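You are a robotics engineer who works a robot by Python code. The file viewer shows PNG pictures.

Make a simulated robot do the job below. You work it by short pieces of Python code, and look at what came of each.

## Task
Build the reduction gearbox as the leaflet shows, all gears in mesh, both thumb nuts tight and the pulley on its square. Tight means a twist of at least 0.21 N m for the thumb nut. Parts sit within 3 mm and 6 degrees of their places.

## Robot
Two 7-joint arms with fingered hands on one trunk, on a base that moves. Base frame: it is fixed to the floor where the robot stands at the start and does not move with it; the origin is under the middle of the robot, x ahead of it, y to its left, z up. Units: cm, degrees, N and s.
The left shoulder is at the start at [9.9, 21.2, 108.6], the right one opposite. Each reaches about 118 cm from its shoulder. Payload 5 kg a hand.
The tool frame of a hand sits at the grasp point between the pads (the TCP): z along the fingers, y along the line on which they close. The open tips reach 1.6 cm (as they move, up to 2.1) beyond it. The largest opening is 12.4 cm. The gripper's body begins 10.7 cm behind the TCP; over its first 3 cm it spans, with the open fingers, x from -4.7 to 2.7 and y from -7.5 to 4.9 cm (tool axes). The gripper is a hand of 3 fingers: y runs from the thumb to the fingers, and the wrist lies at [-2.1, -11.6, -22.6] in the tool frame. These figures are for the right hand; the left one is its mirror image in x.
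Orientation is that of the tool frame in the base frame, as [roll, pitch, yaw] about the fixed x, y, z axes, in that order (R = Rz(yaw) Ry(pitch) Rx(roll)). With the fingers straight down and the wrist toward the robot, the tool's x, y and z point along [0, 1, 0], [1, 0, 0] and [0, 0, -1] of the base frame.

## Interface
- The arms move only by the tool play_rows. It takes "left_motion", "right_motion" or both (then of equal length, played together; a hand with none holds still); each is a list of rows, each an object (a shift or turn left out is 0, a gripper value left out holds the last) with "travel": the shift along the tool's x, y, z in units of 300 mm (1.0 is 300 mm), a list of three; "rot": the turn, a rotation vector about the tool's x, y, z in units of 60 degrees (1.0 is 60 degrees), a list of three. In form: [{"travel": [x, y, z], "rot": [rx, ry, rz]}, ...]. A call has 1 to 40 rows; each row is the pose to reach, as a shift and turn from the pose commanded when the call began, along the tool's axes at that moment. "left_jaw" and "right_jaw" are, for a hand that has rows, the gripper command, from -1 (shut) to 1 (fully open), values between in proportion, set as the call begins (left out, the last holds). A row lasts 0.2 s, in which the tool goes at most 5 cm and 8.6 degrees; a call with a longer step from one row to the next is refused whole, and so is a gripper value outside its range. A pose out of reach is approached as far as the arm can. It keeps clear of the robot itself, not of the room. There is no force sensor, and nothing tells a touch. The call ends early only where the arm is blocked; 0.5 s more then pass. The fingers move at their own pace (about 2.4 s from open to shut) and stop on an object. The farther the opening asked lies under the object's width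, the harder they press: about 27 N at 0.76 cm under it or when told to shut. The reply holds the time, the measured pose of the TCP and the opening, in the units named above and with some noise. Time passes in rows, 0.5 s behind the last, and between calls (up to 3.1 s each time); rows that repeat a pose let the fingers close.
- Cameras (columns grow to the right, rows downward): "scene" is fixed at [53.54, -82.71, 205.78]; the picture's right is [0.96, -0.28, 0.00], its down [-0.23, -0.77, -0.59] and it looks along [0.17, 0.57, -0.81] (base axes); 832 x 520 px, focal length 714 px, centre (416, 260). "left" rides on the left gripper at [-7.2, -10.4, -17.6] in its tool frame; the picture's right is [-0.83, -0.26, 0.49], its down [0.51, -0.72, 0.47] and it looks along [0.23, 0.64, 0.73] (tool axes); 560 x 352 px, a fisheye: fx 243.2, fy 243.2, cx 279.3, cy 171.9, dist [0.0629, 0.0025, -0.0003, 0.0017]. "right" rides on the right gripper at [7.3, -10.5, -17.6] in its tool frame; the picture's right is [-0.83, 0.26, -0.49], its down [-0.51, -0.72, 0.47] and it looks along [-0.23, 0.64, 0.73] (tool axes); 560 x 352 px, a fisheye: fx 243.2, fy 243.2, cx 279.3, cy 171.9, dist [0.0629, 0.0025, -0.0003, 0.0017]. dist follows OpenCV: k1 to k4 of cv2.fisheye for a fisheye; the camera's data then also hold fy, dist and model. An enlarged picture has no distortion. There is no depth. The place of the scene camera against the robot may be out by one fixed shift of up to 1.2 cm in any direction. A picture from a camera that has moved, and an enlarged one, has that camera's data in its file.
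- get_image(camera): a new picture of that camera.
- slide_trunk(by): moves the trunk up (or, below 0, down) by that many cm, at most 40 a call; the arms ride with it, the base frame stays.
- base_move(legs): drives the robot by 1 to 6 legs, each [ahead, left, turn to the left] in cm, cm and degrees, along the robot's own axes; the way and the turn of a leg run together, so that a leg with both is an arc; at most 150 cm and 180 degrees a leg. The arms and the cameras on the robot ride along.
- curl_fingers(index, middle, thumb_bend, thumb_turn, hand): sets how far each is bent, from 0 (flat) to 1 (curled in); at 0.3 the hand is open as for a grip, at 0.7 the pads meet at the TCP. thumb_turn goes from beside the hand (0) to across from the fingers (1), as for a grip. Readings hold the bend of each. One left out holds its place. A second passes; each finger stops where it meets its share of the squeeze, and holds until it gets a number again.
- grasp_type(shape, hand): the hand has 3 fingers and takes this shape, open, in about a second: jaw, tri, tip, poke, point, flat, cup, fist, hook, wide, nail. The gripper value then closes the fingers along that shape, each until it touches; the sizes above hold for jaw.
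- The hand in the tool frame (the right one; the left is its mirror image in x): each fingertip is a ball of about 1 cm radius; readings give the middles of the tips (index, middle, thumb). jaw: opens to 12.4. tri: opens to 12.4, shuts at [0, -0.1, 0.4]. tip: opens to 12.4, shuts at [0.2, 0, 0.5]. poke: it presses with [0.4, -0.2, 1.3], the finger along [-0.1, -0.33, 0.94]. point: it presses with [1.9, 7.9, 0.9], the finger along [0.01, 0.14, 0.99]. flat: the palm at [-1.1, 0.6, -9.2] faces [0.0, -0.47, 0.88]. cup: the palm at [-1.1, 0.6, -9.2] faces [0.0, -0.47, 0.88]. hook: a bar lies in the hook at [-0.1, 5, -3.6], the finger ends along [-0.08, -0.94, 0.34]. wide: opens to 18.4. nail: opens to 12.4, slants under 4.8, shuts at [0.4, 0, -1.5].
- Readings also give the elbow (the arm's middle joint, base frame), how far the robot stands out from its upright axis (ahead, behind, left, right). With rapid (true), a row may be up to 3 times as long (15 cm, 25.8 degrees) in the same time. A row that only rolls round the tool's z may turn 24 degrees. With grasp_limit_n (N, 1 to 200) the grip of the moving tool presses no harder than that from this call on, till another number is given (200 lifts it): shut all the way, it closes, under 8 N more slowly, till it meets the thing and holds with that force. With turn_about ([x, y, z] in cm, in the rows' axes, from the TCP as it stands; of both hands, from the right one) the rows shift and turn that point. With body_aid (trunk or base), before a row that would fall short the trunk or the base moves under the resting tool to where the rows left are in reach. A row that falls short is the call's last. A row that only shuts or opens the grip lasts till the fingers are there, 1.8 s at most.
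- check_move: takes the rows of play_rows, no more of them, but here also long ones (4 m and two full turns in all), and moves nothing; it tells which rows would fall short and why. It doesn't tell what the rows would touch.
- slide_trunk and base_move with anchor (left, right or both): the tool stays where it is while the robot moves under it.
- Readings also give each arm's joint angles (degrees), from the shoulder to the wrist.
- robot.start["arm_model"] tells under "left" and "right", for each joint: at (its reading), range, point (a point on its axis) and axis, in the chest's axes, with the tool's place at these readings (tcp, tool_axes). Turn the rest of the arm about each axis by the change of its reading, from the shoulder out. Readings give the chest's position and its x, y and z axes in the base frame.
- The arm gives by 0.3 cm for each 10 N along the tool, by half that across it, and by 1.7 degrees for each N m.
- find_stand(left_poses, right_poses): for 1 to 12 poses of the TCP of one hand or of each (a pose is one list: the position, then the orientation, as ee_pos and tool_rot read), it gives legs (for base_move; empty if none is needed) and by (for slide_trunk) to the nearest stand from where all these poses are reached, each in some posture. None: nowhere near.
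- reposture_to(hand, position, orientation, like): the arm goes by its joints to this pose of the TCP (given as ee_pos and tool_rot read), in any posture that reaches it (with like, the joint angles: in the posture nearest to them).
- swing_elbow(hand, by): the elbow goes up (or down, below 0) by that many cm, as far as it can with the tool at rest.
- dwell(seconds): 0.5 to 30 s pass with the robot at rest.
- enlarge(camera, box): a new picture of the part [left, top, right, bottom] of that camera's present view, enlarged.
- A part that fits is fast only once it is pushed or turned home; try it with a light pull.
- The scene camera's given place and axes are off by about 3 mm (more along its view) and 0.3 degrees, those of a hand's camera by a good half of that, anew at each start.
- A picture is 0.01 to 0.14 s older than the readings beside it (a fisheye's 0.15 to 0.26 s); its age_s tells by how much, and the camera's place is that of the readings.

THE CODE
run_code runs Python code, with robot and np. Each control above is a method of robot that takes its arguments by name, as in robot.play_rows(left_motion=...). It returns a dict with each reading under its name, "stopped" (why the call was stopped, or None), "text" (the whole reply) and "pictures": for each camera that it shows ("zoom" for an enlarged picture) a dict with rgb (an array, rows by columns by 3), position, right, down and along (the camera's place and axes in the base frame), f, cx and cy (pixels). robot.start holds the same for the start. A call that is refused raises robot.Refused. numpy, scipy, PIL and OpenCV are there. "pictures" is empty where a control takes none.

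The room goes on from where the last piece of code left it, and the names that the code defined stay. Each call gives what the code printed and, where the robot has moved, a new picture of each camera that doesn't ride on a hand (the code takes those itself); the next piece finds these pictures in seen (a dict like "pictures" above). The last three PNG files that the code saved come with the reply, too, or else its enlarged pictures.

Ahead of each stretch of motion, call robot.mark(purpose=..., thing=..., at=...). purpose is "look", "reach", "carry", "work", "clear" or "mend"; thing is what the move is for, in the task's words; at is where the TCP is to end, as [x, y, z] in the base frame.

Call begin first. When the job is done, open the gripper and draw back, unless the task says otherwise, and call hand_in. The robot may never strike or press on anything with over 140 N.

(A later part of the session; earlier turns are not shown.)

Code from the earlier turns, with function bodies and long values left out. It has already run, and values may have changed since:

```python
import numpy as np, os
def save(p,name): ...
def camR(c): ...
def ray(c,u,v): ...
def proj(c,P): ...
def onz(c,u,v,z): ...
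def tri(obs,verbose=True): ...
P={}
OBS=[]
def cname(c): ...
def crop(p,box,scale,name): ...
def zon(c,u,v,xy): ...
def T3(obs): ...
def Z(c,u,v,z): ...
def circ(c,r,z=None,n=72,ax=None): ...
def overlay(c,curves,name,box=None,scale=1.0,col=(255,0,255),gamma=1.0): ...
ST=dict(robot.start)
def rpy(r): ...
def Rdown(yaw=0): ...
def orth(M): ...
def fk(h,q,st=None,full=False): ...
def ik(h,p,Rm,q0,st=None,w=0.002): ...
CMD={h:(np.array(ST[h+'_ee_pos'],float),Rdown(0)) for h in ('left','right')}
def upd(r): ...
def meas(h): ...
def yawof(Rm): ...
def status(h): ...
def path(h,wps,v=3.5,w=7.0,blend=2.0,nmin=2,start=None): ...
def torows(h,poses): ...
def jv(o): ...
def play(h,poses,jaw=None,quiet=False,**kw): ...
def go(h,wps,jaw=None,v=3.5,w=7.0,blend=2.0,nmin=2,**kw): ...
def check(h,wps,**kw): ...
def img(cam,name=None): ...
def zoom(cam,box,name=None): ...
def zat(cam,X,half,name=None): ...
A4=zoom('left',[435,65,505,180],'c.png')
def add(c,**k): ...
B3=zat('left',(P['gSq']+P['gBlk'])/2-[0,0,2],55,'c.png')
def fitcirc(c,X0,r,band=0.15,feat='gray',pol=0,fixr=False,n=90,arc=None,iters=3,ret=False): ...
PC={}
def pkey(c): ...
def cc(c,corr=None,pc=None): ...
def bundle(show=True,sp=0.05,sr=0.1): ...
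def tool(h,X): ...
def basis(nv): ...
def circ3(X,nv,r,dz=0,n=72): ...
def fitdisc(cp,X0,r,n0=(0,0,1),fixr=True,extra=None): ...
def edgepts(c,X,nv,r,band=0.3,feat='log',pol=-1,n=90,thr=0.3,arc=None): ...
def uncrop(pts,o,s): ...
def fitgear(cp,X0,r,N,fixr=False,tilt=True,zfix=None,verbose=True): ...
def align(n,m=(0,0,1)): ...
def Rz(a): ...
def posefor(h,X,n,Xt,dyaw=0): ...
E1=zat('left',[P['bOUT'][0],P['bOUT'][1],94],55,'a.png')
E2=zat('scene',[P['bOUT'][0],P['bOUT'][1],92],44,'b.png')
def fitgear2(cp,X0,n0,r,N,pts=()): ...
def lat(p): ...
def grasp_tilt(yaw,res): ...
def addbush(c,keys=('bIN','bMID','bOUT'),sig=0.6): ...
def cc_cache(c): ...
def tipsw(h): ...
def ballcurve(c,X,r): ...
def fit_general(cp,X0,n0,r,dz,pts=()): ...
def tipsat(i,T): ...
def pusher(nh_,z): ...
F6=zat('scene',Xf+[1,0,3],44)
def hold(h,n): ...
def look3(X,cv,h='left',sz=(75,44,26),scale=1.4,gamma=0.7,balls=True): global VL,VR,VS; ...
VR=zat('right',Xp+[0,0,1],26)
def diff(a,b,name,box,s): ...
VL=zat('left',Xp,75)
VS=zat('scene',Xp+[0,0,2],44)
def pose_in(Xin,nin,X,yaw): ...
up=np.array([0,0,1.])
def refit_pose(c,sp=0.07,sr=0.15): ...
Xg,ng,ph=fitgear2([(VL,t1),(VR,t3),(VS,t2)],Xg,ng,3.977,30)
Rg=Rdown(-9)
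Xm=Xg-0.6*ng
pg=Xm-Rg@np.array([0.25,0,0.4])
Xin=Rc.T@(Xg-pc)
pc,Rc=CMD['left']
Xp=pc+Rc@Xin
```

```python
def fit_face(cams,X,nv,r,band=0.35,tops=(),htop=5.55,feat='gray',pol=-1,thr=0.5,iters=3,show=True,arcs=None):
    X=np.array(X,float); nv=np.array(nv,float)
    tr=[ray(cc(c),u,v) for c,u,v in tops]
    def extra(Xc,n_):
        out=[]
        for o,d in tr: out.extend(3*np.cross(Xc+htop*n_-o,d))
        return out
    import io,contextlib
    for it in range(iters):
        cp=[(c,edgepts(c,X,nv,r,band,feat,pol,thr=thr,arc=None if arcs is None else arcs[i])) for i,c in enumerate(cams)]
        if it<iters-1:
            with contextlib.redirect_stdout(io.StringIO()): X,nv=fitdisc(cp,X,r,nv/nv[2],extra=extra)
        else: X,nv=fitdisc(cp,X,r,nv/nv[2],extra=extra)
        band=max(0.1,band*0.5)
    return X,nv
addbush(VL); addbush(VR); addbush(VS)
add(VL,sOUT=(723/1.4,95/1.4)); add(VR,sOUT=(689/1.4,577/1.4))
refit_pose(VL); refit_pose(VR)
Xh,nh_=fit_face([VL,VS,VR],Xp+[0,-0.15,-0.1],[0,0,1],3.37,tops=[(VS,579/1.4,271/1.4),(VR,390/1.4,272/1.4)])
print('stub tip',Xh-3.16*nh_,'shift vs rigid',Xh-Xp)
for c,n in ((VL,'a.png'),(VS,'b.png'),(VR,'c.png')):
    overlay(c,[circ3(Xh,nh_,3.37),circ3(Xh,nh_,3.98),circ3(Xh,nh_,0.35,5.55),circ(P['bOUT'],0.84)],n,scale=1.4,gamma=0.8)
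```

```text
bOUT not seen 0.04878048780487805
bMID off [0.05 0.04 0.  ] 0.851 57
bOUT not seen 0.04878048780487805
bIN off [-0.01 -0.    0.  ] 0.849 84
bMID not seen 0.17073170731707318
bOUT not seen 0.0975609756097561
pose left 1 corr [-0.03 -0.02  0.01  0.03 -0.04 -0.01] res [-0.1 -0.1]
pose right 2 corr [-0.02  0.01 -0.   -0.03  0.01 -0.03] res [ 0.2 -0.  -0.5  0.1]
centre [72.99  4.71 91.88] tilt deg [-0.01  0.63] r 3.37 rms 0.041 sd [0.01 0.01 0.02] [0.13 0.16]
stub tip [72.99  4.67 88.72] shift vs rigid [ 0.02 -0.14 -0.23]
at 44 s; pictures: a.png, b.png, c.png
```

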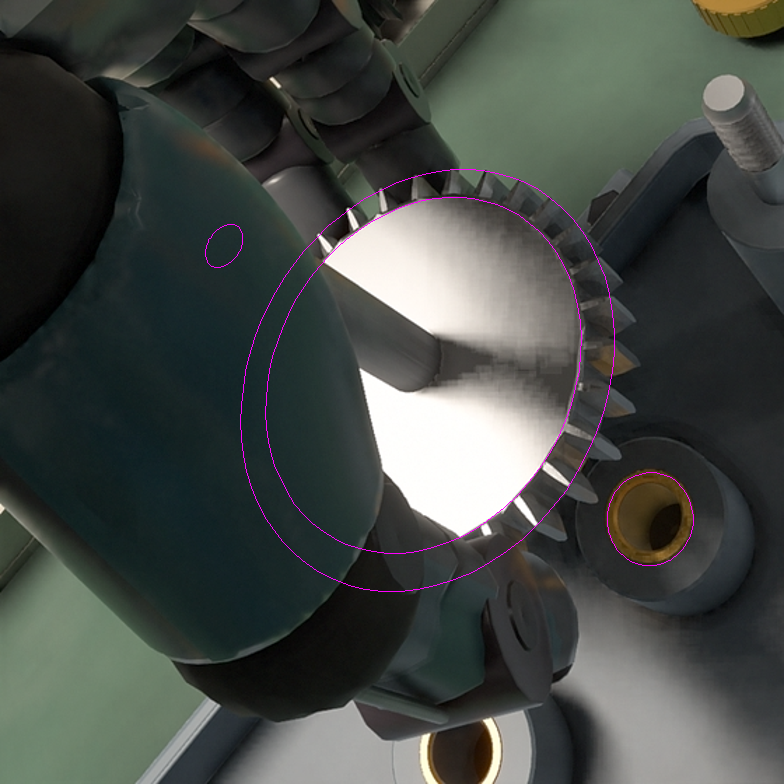

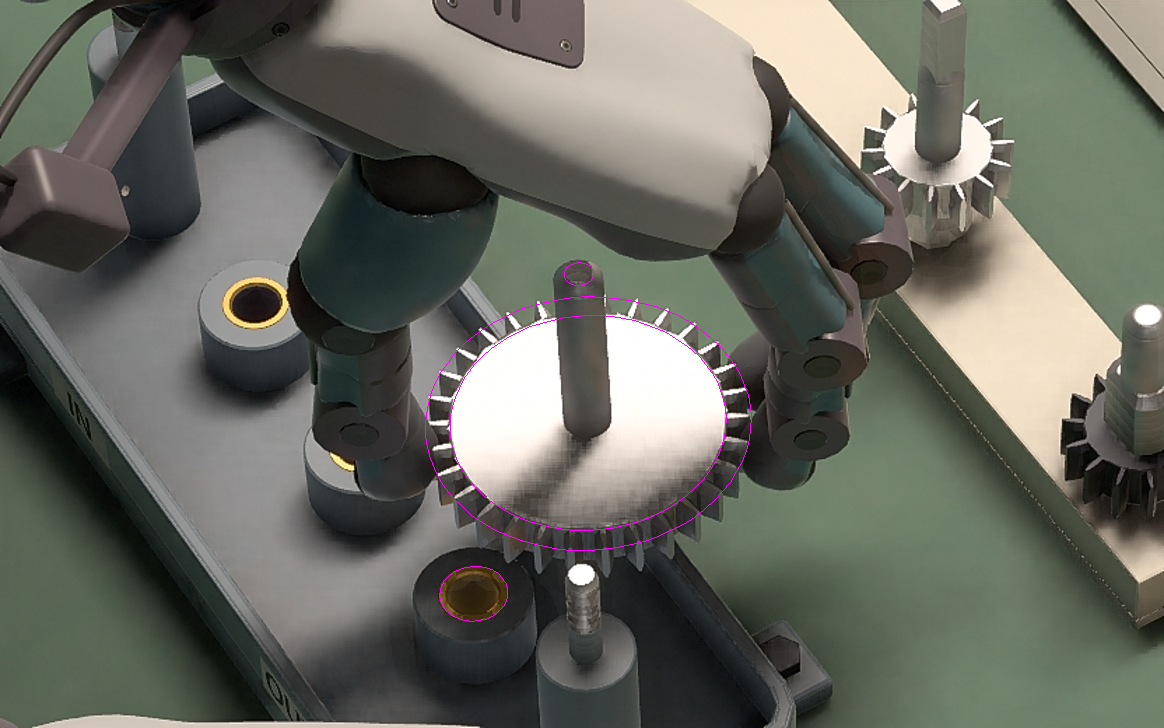

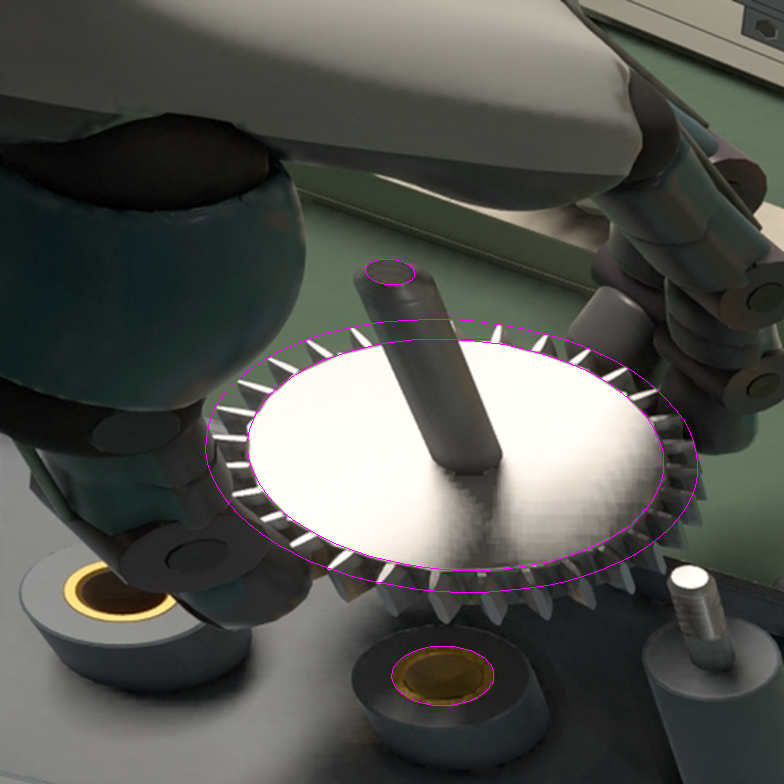

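```python
tg=posefor('left',Xh,nh_,[P['bOUT'][0],P['bOUT'][1],91.95])
r=go('left',[tg],v=1.3)
Xp=np.array([P['bOUT'][0],P['bOUT'][1],91.95])
look3(Xp-[0,0,0.5],[circ3(Xp,up,3.37),circ3(Xp,up,0.35,5.55)],sz=(75,44,26),balls=False)
```

```text
left t 45.9 pos [69.51  3.01 91.86] yaw -9.2 err [ 0.06  0.07 -0.15] rot err [-0.12  0.01 -0.2 ] open 7.07 stopped None
   q [109.2, 36.5, -62.5, 122.2, 51.7, -97.7, 63.2] tips [[-0.91, 4.52, 0.5], [1.51, 4.57, 0.44], [-0.04, -4.64, 0.37]]
at 46 s; pictures: scene, a.png, b.png, c.png
```

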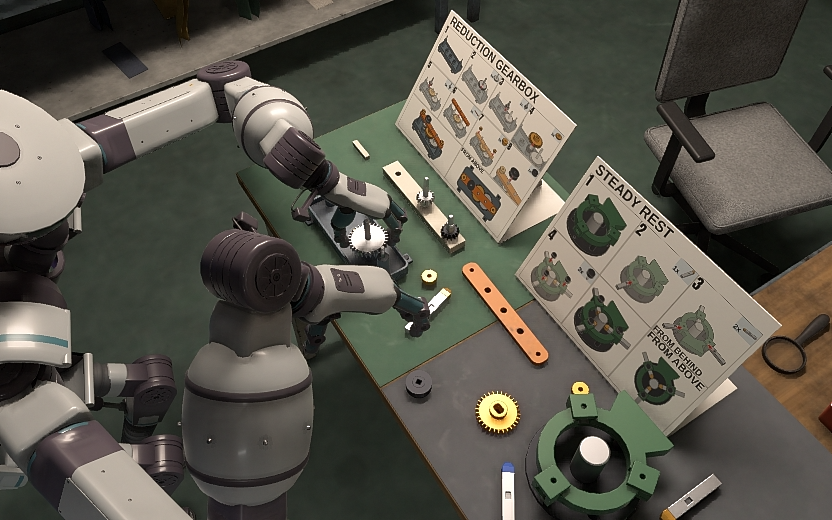

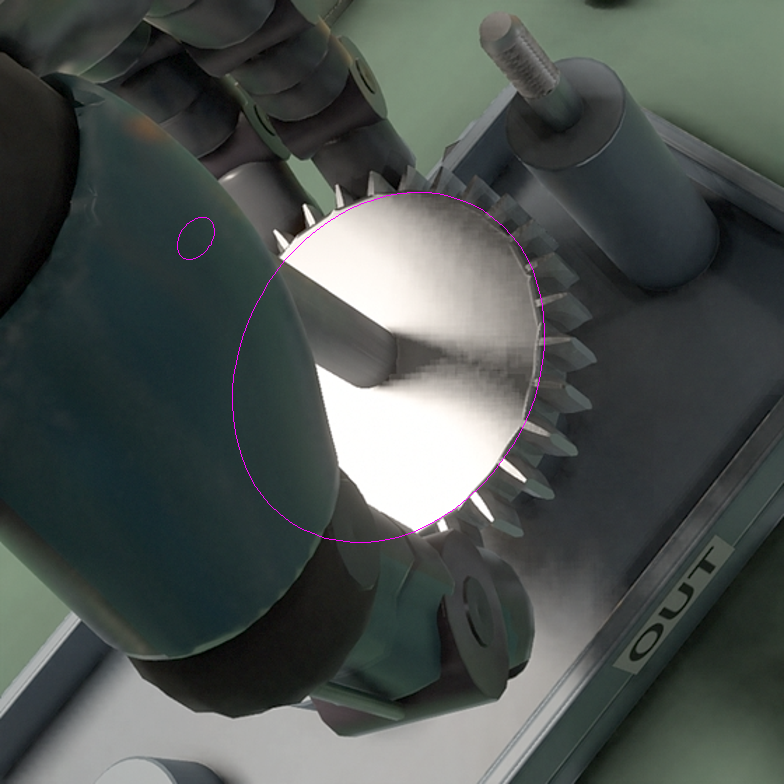

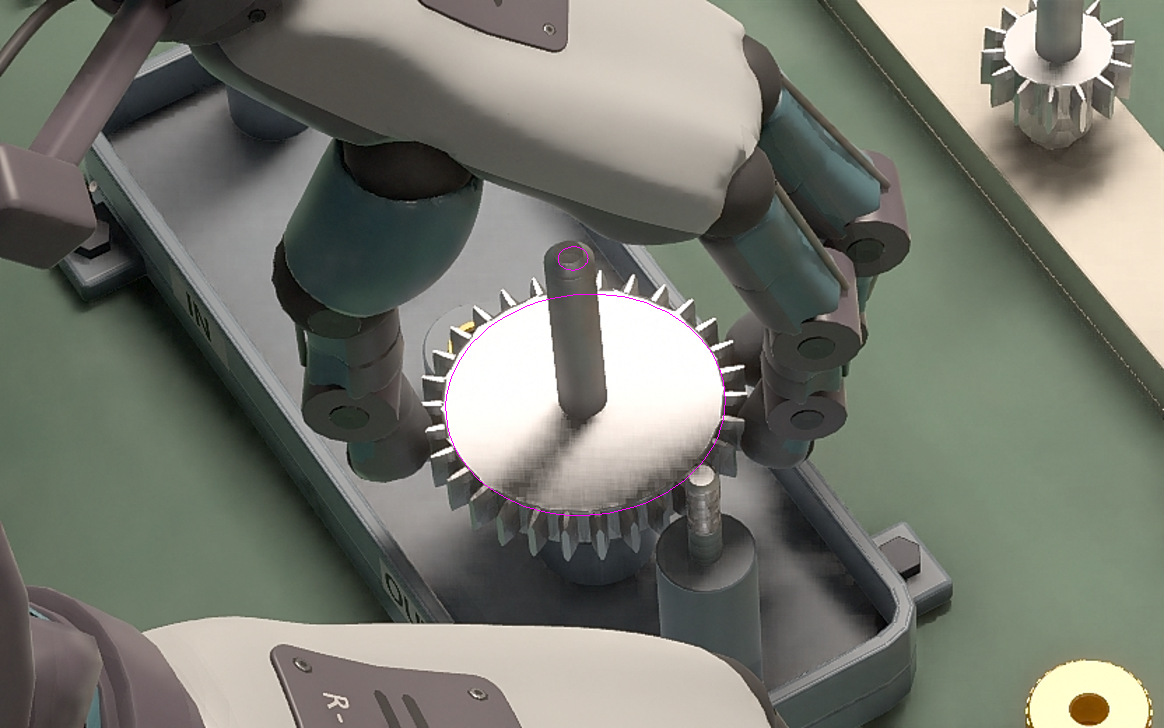

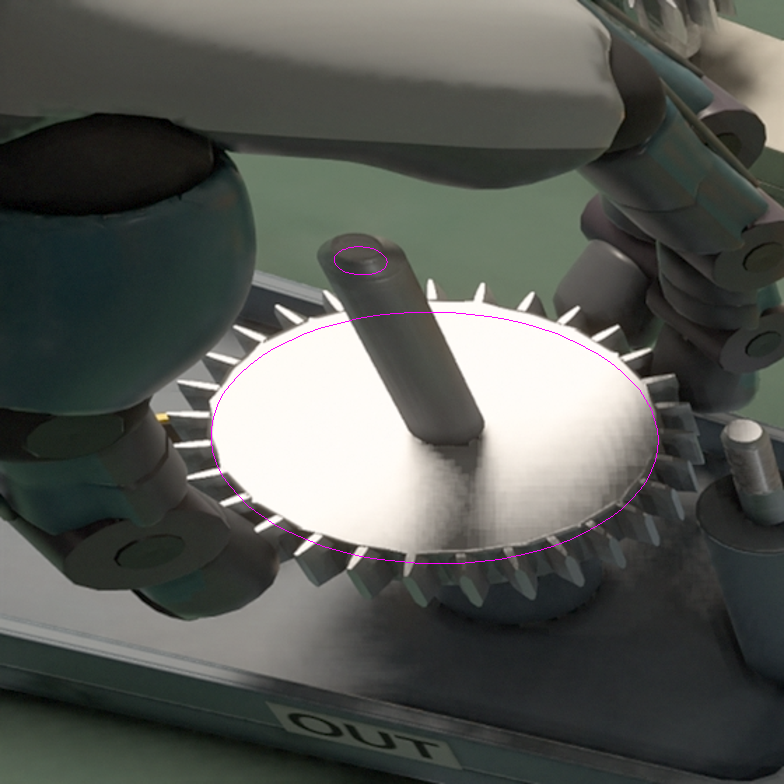

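```python
VLb=zat('left',P['bIN'],50); addbush(VLb,('bIN',))
add(VL,sOUT=(499/1.4,29/1.4)); add(VR,sOUT=(744/1.4,433/1.4))
refit_pose(VL); refit_pose(VR)
Xh,nh_=fit_face([VL,VS,VR],Xp+[0,0.1,0.0],[0,0,1],3.37,tops=[(VS,569/1.4,254/1.4),(VR,357/1.4,247/1.4)])
print('stub tip',Xh-3.16*nh_,'off',Xh-3.16*nh_-P['bOUT'])
```

```text
bIN off [-0.18  0.1   0.  ] 0.858 90
pose left 2 corr [-0.08 -0.02  0.22  0.18 -0.02 -0.22] res [ 0.5 -0.3 -1.4  0.3]
pose right 1 corr [-0.01 -0.   -0.01  0.01 -0.06  0.  ] res [-0.1 -0. ]
centre [69.57  3.19 92.2 ] tilt deg [-0.27  0.37] r 3.37 rms 0.058 sd [0.02 0.02 0.03] [0.28 0.23]
stub tip [69.58  3.17 89.04] off [0.08 0.08 0.79]
at 46 s; pictures: 200_zoom.png
```

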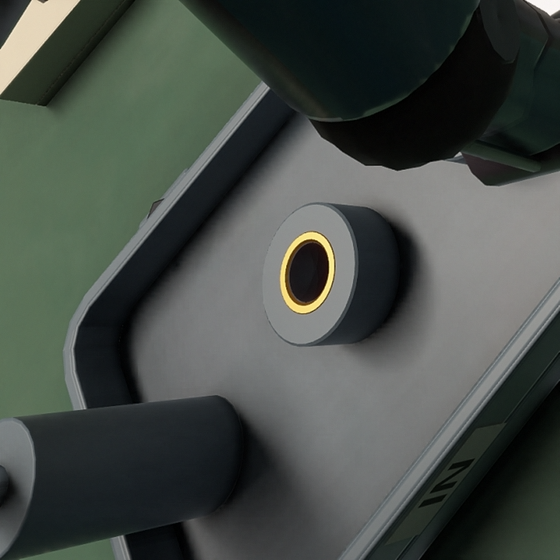

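```python
P['pOUT']=np.array([P['sOUT'][0],P['sOUT'][1],92.3])
for nm,c in (('A4',A4),('E1',E1),('E2',E2),('F6',F6),('VL',VL),('VS',VS),('VR',VR)):
    X,rr,ni=fitcirc(c,P['pOUT'],1.25,0.3,'log',0); print(nm,X-P['pOUT'],round(rr,3),ni)
for nm,c in (('VL',VL),('VS',VS),('VR',VR)):
    for z in (91.95,92.2):
        X,rr,ni=fitcirc(c,[Xh[0],Xh[1],z],3.37,0.3,'gray',-1); print(nm,z,X-P['bOUT'],round(rr,3),ni)
overlay(VL,[circ(P['pOUT'],1.25),circ(P['sOUT'],0.3)],'a.png',(320,0,520,220),4,gamma=0.6)
overlay(VS,[circ(P['pOUT'],1.25),circ(P['sOUT'],0.3)],'b.png',(440,310,580,450),5,gamma=0.6)
```

```text
A4 [ 0.02 -0.12  0.  ] 1.212 71
E1 [ 0.07 -0.03  0.  ] 1.21 65
E2 [0.04 0.11 0.  ] 1.184 52
F6 [0.02 0.06 0.  ] 1.153 18
VL [ 0.2 -0.   0. ] 1.207 60
VS [0.02 0.12 0.  ] 1.171 77
VR [0.07 0.15 0.  ] 1.158 38
VL 91.95 [0.24 0.21 3.7 ] 3.427 43
VL 92.2 [0.07 0.13 3.95] 3.378 43
VS 91.95 [-0.01  0.13  3.7 ] 3.367 54
VS 92.2 [-0.04 -0.06  3.95] 3.36 56
VR 91.95 [0.19 0.26 3.7 ] 3.376 63
VR 92.2 [0.08 0.1  3.95] 3.357 64
at 46 s; pictures: a.png, b.png
```

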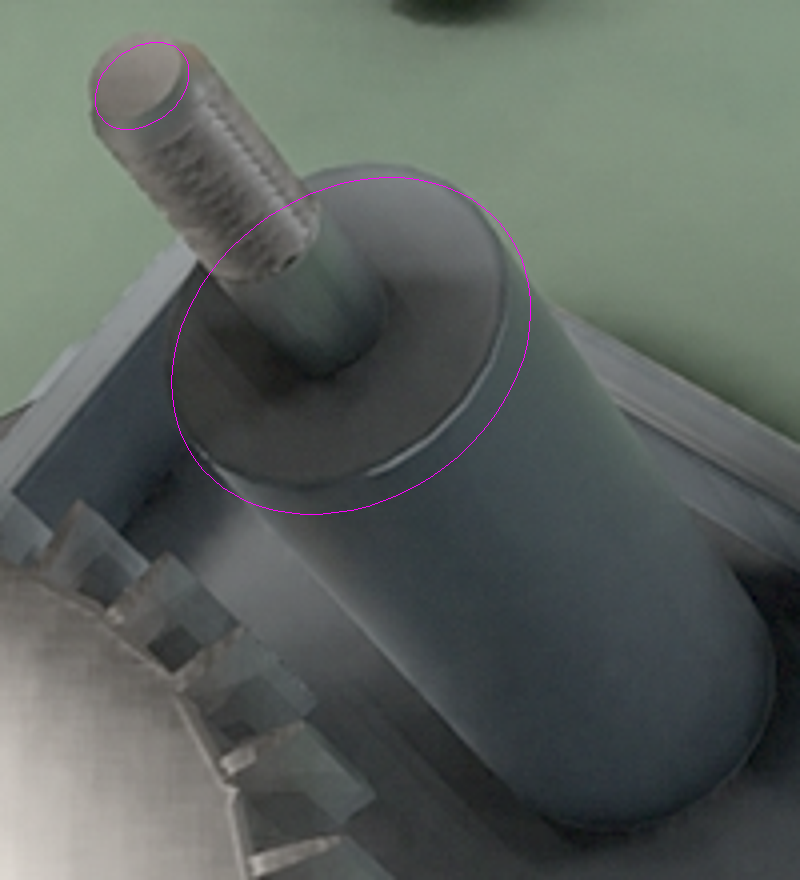

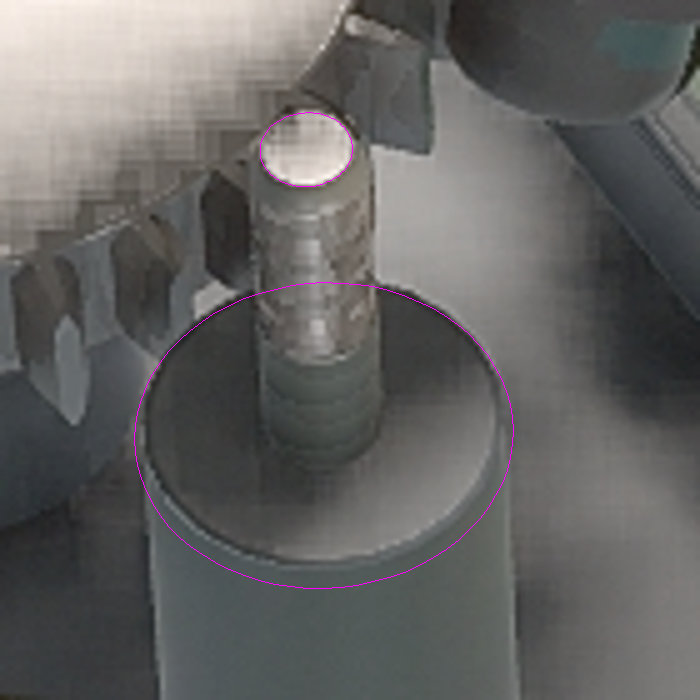

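```python
pc,Rc=CMD['left']
robot.mark(purpose='carry',thing='large output gear into the OUT bush',at=(pc+[-0.06,-0.11,-1.9]).tolist())
r=go('left',[(pc+[-0.06,-0.11,-0.3],Rc),(pc+[-0.06,-0.11,-1.15],Rc)],v=0.45,blend=0.1)
Xp=np.array([P['bOUT'][0],P['bOUT'][1],90.85])
look3(Xp-[0,0,0.5],[circ3(Xp,up,3.37),circ3(Xp,up,0.35,5.55)],sz=(75,44,26),balls=False)
X,rr,ni=fitcirc(VS,Xp,3.37,0.4,'gray',-1); print(X-Xp,rr,ni)
```

```text
left t 47.3 pos [69.44  2.91 91.03] yaw -9.2 err [0.05 0.08 0.17] rot err [-0.13 -0.09 -0.2 ] open 7.08 stopped None
   q [109.0, 36.7, -63.5, 122.4, 51.0, -97.0, 63.7] tips [[-0.91, 4.52, 0.5], [1.51, 4.57, 0.44], [-0.04, -4.64, 0.37]]
[-0.02  0.23  0.  ] 3.411411333539734 30
at 47 s; pictures: scene, a.png, b.png, c.png
```

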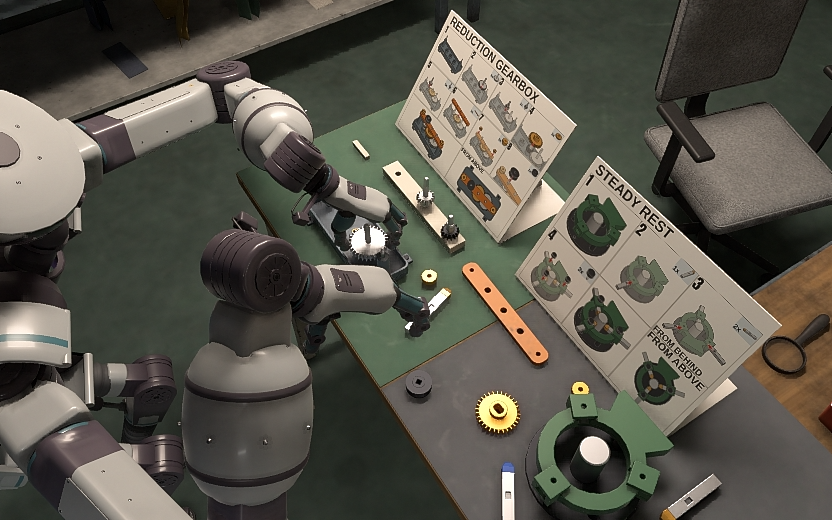

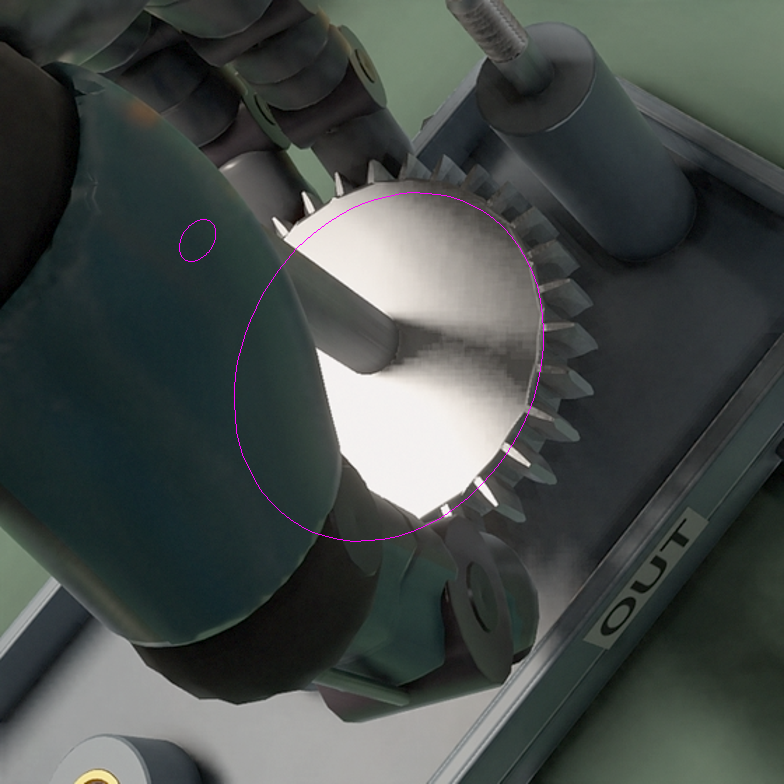

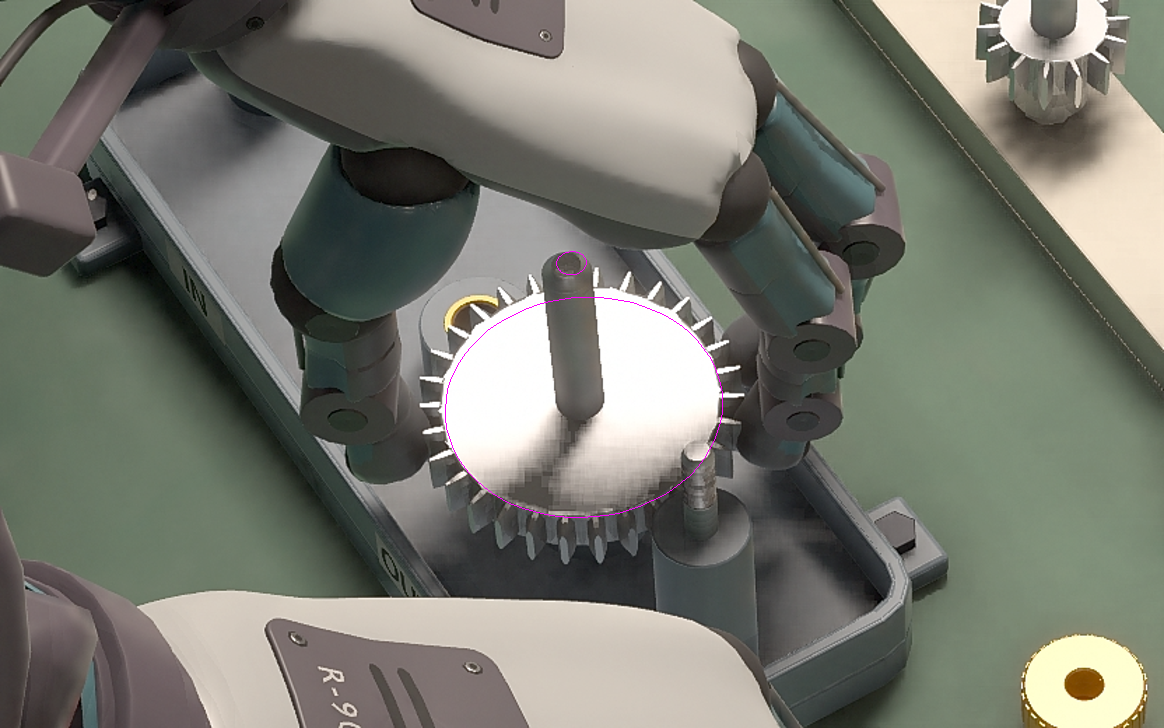

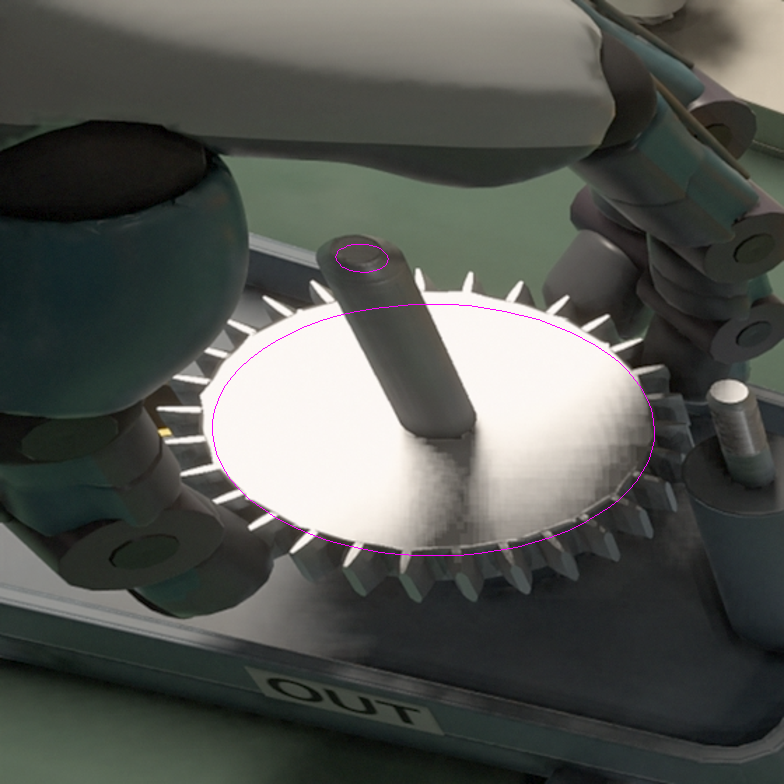

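```python
P['pOUT']=np.array([P['sOUT'][0],P['sOUT'][1],92.45])
def addpost(c,k='pOUT',sig=0.8,minin=35):
    X,rr,ni=fitcirc(c,P[k],1.19,0.3,'log',0); print(cname(c),k,X-P[k],round(rr,3),ni)
    if ni>=minin and abs(rr-1.19)<0.05: uv=proj(cc(c),X); OBS.append((c,k,uv[0],uv[1],sig))
for c in (A4,E1,E2,VL,VS,VR): addpost(c)
add(VR,sOUT=(729/1.4,392/1.4))
VLb=zat('left',P['bIN'],50,'c.png'); addbush(VLb,('bIN',))
VLc=zat('left',P['sOUT'],40,'b.png')
bundle(show=False,sp=0.07,sr=0.15)
for k in ('bIN','bMID','bOUT','sIN','sOUT','pOUT'): print(k,P[k])
print(PC[pkey(VL)],PC[pkey(VR)])
Xh,nh_=fit_face([VL,VS,VR],Xp+[0,0,0.3],[0,-0.03,1],3.37,tops=[(VS,567/1.4,261/1.4),(VR,358/1.4,249/1.4)])
print('stub tip',Xh-3.16*nh_,'off',Xh-3.16*nh_-P['bOUT'])
overlay(VL,[circ3(Xh,nh_,3.37),circ3(Xh,nh_,0.6),circ(P['pOUT'],1.2)],'a.png',(160,0,520,420),2.2,gamma=0.7)
```

```text
left pOUT [-0.    0.02  0.  ] 1.206 69
left pOUT [-0.04 -0.    0.  ] 1.203 66
scene pOUT [ 0.01 -0.    0.  ] 1.185 51
left pOUT [ 0.13 -0.06  0.  ] 1.195 58
scene pOUT [-0.    0.01  0.  ] 1.174 64
right pOUT [0.03 0.04 0.  ] 1.146 34
bIN off [0.08 0.   0.  ] 0.852 89
{'scene': array([ 0.14,  0.71,  0.43, -0.32,  0.19,  0.21]), 'left': array([-0.07,  0.03, -0.16,  0.15,  0.13, -0.22]), 'right': array([ 0.07,  0.13,  0.1 , -0.06,  0.01,  0.01])} rms 0.4148020813874478 cost 38.165171356441476
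bIN [66.47 13.58 88.34]
bMID [67.98  8.31 88.3 ]
bOUT [69.49  3.04 88.29]
sIN [64.9  19.04 95.54]
sOUT [71.05 -2.44 95.47]
pOUT [71.05 -2.43 92.48]
[ 0.02  0.06 -0.01 -0.11  0.03  0.1 ] [-0.    0.01 -0.   -0.02 -0.   -0.02]
centre [69.41  2.99 91.28] tilt deg [-0.67 -1.62] r 3.37 rms 0.035 sd [0.01 0.01 0.02] [0.11 0.17]
stub tip [69.45  3.08 88.12] off [-0.04  0.04 -0.17]
at 47 s; pictures: c.png, b.png, a.png
```

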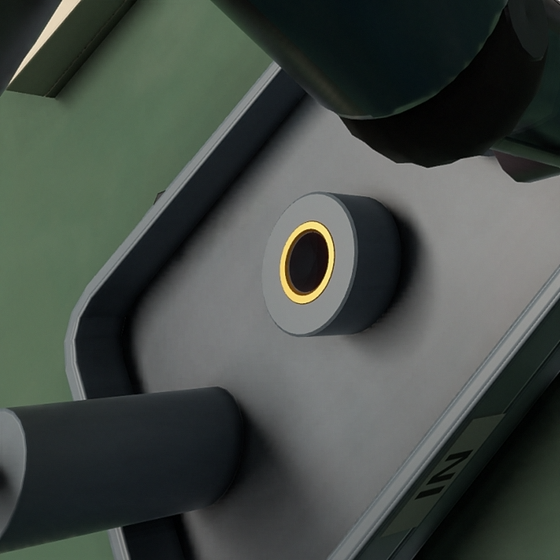

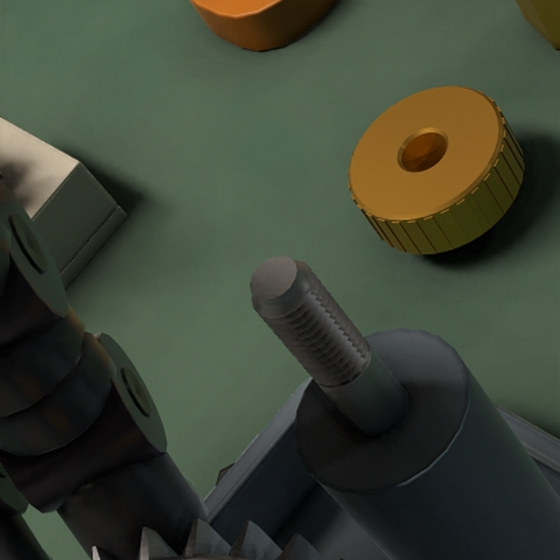

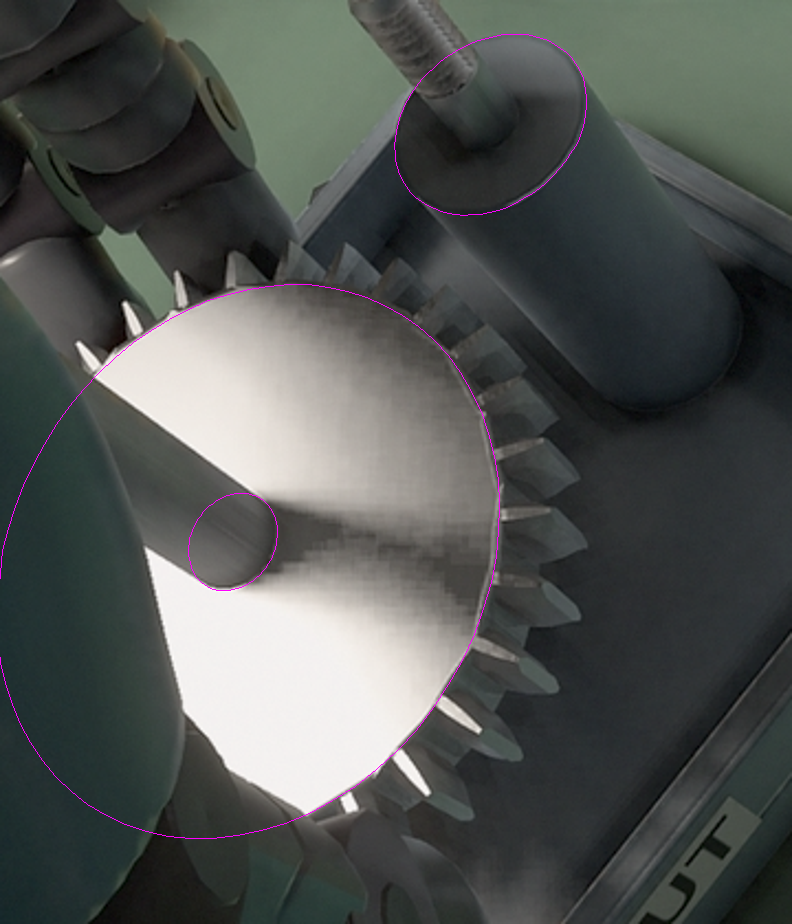

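```python
pc,Rc=CMD['left']
r=play('left',[(pc+np.array([0.07,0.08,0])*k/2,Rc) for k in (1,2)])
def facez(X,r=3.37,band=0.45):
    global VS
    VS=zat('scene',np.array(X)+[0,0,2],44)
    Y,rr,ni=fitcirc(VS,X,r,band,'gray',-1); u_,v_=proj(cc(VS),Y); z,e=zon(VS,u_,v_,X); print('face z %.2f side err %.2f r %.2f n %d'%(z,e,rr,ni)); return z
facez([P['bOUT'][0],P['bOUT'][1],91.1])
look3(Xp-[0,0,0.5],[circ3(Xp,up,3.37),circ3(Xp,up,0.35,5.55)],sz=(75,44,26),balls=False,scale=1.0)
```

```text
left t 48.0 pos [69.42  3.01 90.81] yaw -9.2 err [-0.04  0.1  -0.05] rot err [-0.1   0.11 -0.2 ] open 7.08 stopped None
   q [108.8, 36.8, -63.5, 122.3, 51.0, -96.8, 63.6] tips [[-0.91, 4.52, 0.5], [1.51, 4.57, 0.44], [-0.04, -4.64, 0.37]]
face z 90.92 side err 0.03 r 3.37 n 54
at 48 s; pictures: scene, a.png, b.png, c.png
```

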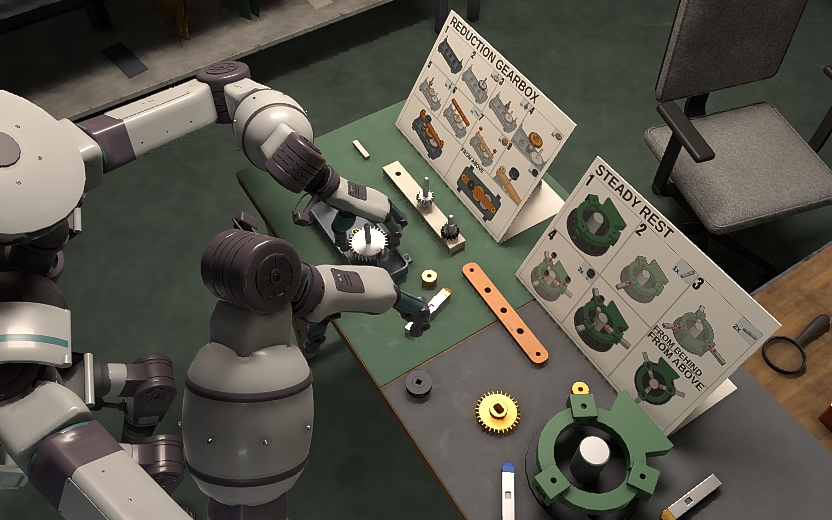

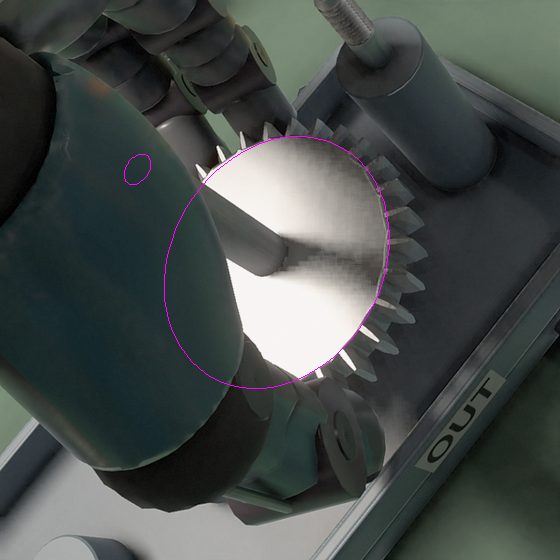

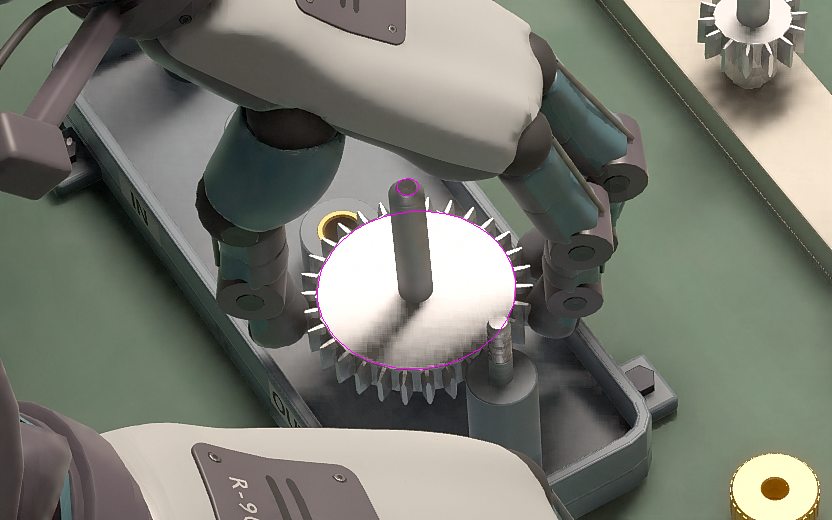

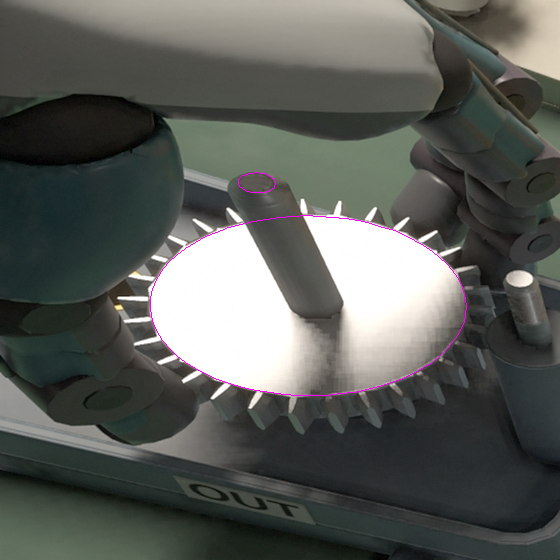

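```python
pc,Rc=CMD['left']
r=go('left',[(pc+[0,0,-0.92],Rc)],v=0.45)
z=facez([P['bOUT'][0],P['bOUT'][1],90.0])
if z<90.3:
    pc,Rc=CMD['left']
    robot.mark(purpose='clear',thing='large output gear',at=(pc+[0,0,8]).tolist())
    r=play('left',hold('left',1),jaw=jv(8.6))
    z=facez([P['bOUT'][0],P['bOUT'][1],89.7])
overlay(VS,[],'a.png',scale=1.3)
Bk1=zat('scene',P['gBlk']-[0,0,3],44); overlay(Bk1,[],'b.png',(320,150,520,370),4,gamma=0.6)
overlay(B3,[],'c.png',(270,110,460,380),3.5,gamma=0.6)
```

```text
left t 49.2 pos [69.42  3.01 89.97] yaw -9.2 err [-0.04  0.1   0.03] rot err [-0.12  0.01 -0.2 ] open 7.04 stopped None
   q [108.1, 36.9, -63.9, 122.5, 50.1, -96.4, 63.7] tips [[-0.95, 4.6, 0.48], [1.62, 4.56, 0.45], [-0.04, -4.65, 0.37]]
face z 90.13 side err 0.02 r 3.39 n 46
left t 50.3 pos [69.33  2.94 89.98] yaw -9.2 err [-0.13  0.03  0.04] rot err [-0.12  0.01 -0.2 ] open 8.59 stopped None
   q [108.1, 36.8, -63.9, 122.5, 50.1, -96.4, 63.8] tips [[-0.79, 5.37, 0.51], [1.52, 5.29, 0.5], [-0.09, -5.4, 0.43]]
face z 89.68 side err 0.02 r 3.36 n 52
at 50 s; pictures: scene, a.png, b.png, c.png
```

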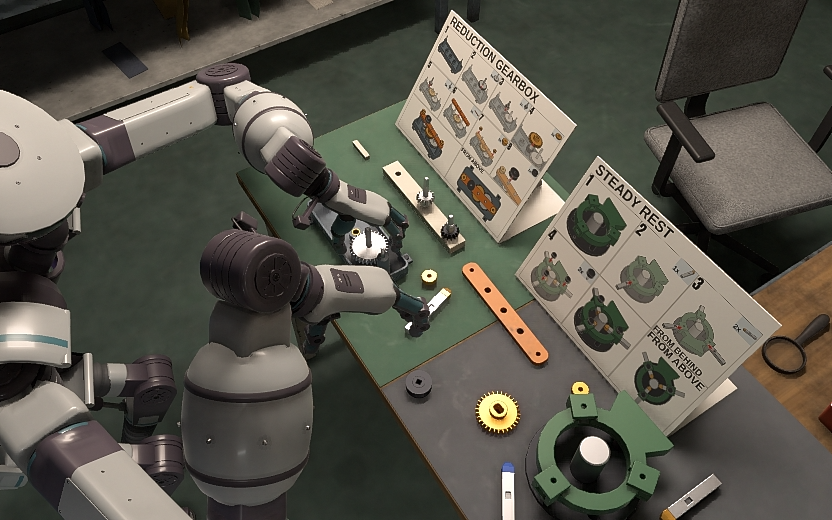

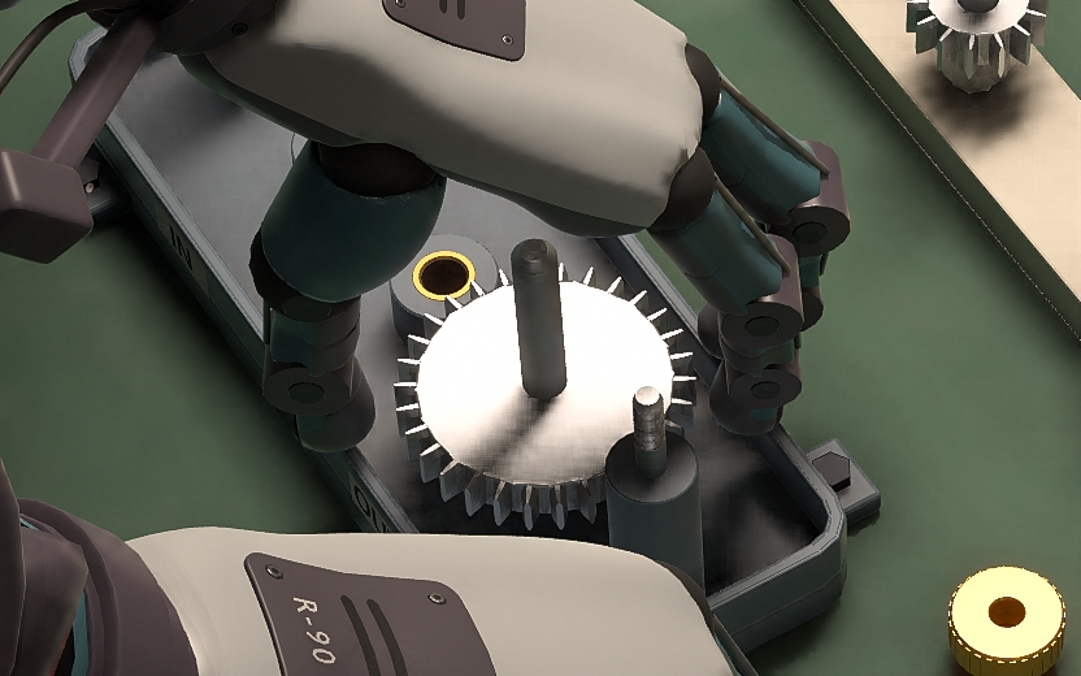

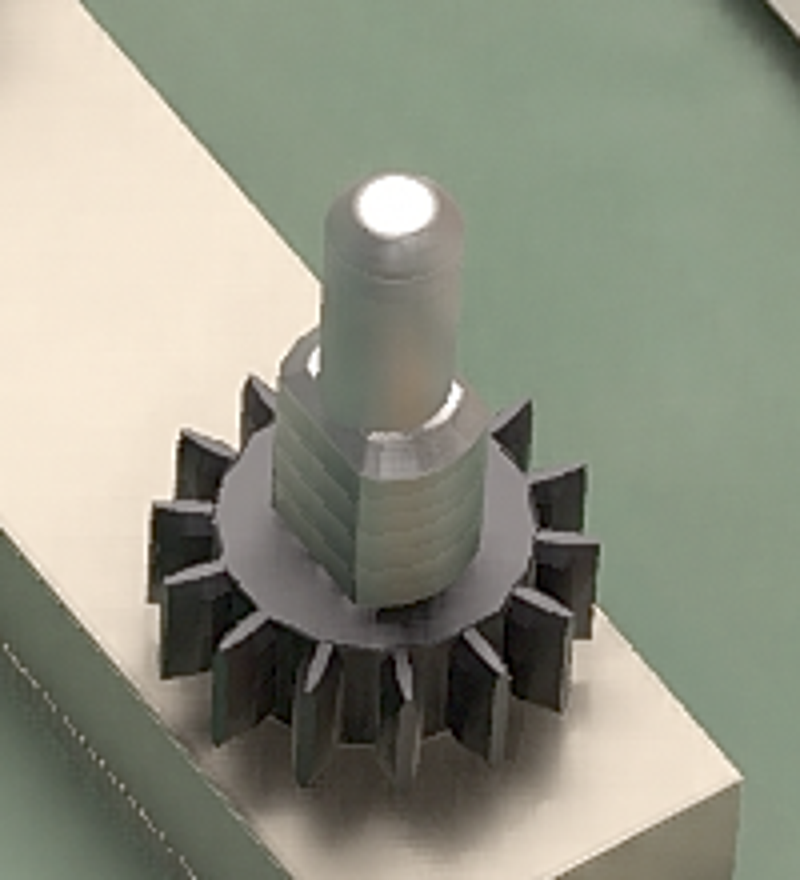

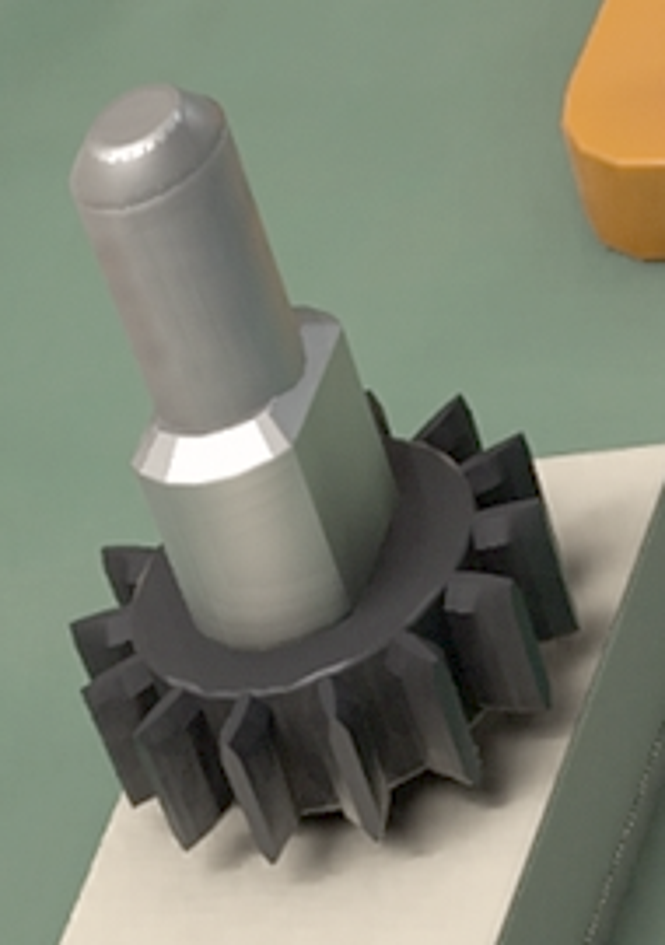

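```python
tS=uncrop([(250,374),(182,429),(153,505),(164,581),(219,647),(306,692),(407,697),(503,676),(571,616),(599,541),(585,465),(531,399)],(320,150),4)
tL=uncrop([(103,549),(72,625),(82,689),(135,733),(226,743),(508,574),(535,502),(525,434),(460,396)],(270,110),3.5)
for N in (14,15,16):
    Xk,nk,phk,rk=fitgear([(Bk1,tS),(B3,tL)],[86.7,2.75,88.8],2.0,N,tilt=False)
Xk,nk,phk,rk=fitgear([(Bk1,tS),(B3,tL)],[86.7,2.75,88.8],2.0,15,tilt=False)
zk=Xk[2]
a=[Z(Bk1,*p,zk) for p in uncrop([(275,505),(357,603)],(320,150),4)]
b=[Z(B3,*p,zk) for p in uncrop([(400,498),(353,607)],(270,110),3.5)]
for p,q in (a,b):
    d=q-p; nn=np.array([-d[1],d[0],0])/np.linalg.norm(d); print('flat dir',np.degrees(np.arctan2(d[1],d[0]))%180,'len',np.linalg.norm(d),'dist',np.dot(p-Xk,nn),'r',np.linalg.norm((p-Xk)[:2]),np.linalg.norm((q-Xk)[:2]))
print('seat top',zon(Bk1,320+361/4,150+478/4,a[1]),zon(B3,270+295/3.5,110+447/3.5,b[1]))
print('teeth bottom',zon(Bk1,320+304/4,150+785/4,Z(Bk1,320+306/4,150+692/4,zk)))
print('top',P['gBlk'])
# big gear phase
tb=uncrop([(412,337),(400,360),(394,384),(396,408),(404,432),(423,453),(562,263),(592,268),(622,278),(646,292),(668,309),(683,330),(692,354),(695,378),(692,403)],(0,0),1.3)
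Xb,nb,phb,rb=fitgear([(VS,tb)],[P['bOUT'][0],P['bOUT'][1],89.68],3.977,30,fixr=True,tilt=False,zfix=89.68)
```

```text
N 14 centre [86.7   2.75 89.07] tilt [-0.  0.] phase 2.9 r 1.963 rms px 0.59
N 15 centre [86.7   2.89 89.07] tilt [0. 0.] phase 20.9 r 1.998 rms px 3.62
N 16 centre [86.72  2.74 89.05] tilt [ 0. -0.] phase 6.4 r 1.936 rms px 3.67
N 15 centre [86.7   2.89 89.07] tilt [0. 0.] phase 20.9 r 1.998 rms px 3.62
flat dir 105.63824312764508 len 1.2895541857299624 dist -0.6716560823411268 r 0.8356552151212221 1.0387315031332742
flat dir 104.37312289324646 len 1.1932044450175776 dist 0.692946361724839 r 1.0500857601281155 0.8022243223623703
seat top (np.float64(90.82205125194879), np.float64(0.03268287060215384)) (np.float64(90.75114149213134), np.float64(0.007104678818362085))
teeth bottom (np.float64(87.74742192334801), np.float64(0.030273080579034477))
top [86.7   2.74 93.37]
N 30 centre [69.51  3.04 89.68] tilt [0. 0.] phase 8.7 r 3.977 rms px 0.88
at 50 s; pictures: none, as the robot has not moved
```

```python
Rg=Rdown(15); off=np.array([0.35,0.02,0])
pg=np.array([Xk[0],Xk[1],90.75])-Rg@off
pc,Rc=CMD['left']
robot.mark(purpose='reach',thing='middle shaft with the dark pinion',at=pg.tolist())
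wps=[(pc+[0,0,8.3],Rc),(pg+[-1,0,8.0],Rg)]
check('left',wps+[(pg,Rg)])
poses=path('left',wps+[(pg+[0,0,6.0],Rg)],v=3.5,blend=2.0)
r=play('left',poses)
r=go('left',[(pg,Rg)],jaw=jv(3.6),v=1.5)
look3(Xk+[0,0,1],[circ3(Xk,up,1.96),circ3(Xk,up,0.93,1.73),circ3(Xk,up,0.35,4.3)],sz=(50,44,22))
```

```text
every row is in reach
left fingertips at the last pose, as now bent (base frame): [[92.1, 3.1, 90.2], [91.4, 5.6, 90.2], [81.5, 1.2, 90.3]]
left t 52.9 pos [86.76  2.53 96.89] yaw 15.0 err [-0.01 -0.01  0.14] rot err [0.04 0.22 0.  ] open 8.58 stopped None
   q [117.7, 23.7, -64.7, 92.2, 45.5, -101.9, 69.1] tips [[-0.79, 5.37, 0.51], [1.52, 5.29, 0.5], [-0.09, -5.4, 0.43]]
left t 54.8 pos [86.72  2.74 90.66] yaw 15.0 err [-0.05  0.2  -0.09] rot err [0.04 0.22 0.  ] open 3.38 stopped None
   q [113.6, 25.0, -66.8, 93.8, 42.7, -98.6, 71.0] tips [[-0.87, 2.64, 0.39], [1.56, 2.82, 0.49], [-0.03, -2.77, 0.34]]
at 55 s; pictures: scene, a.png, b.png, c.png
```

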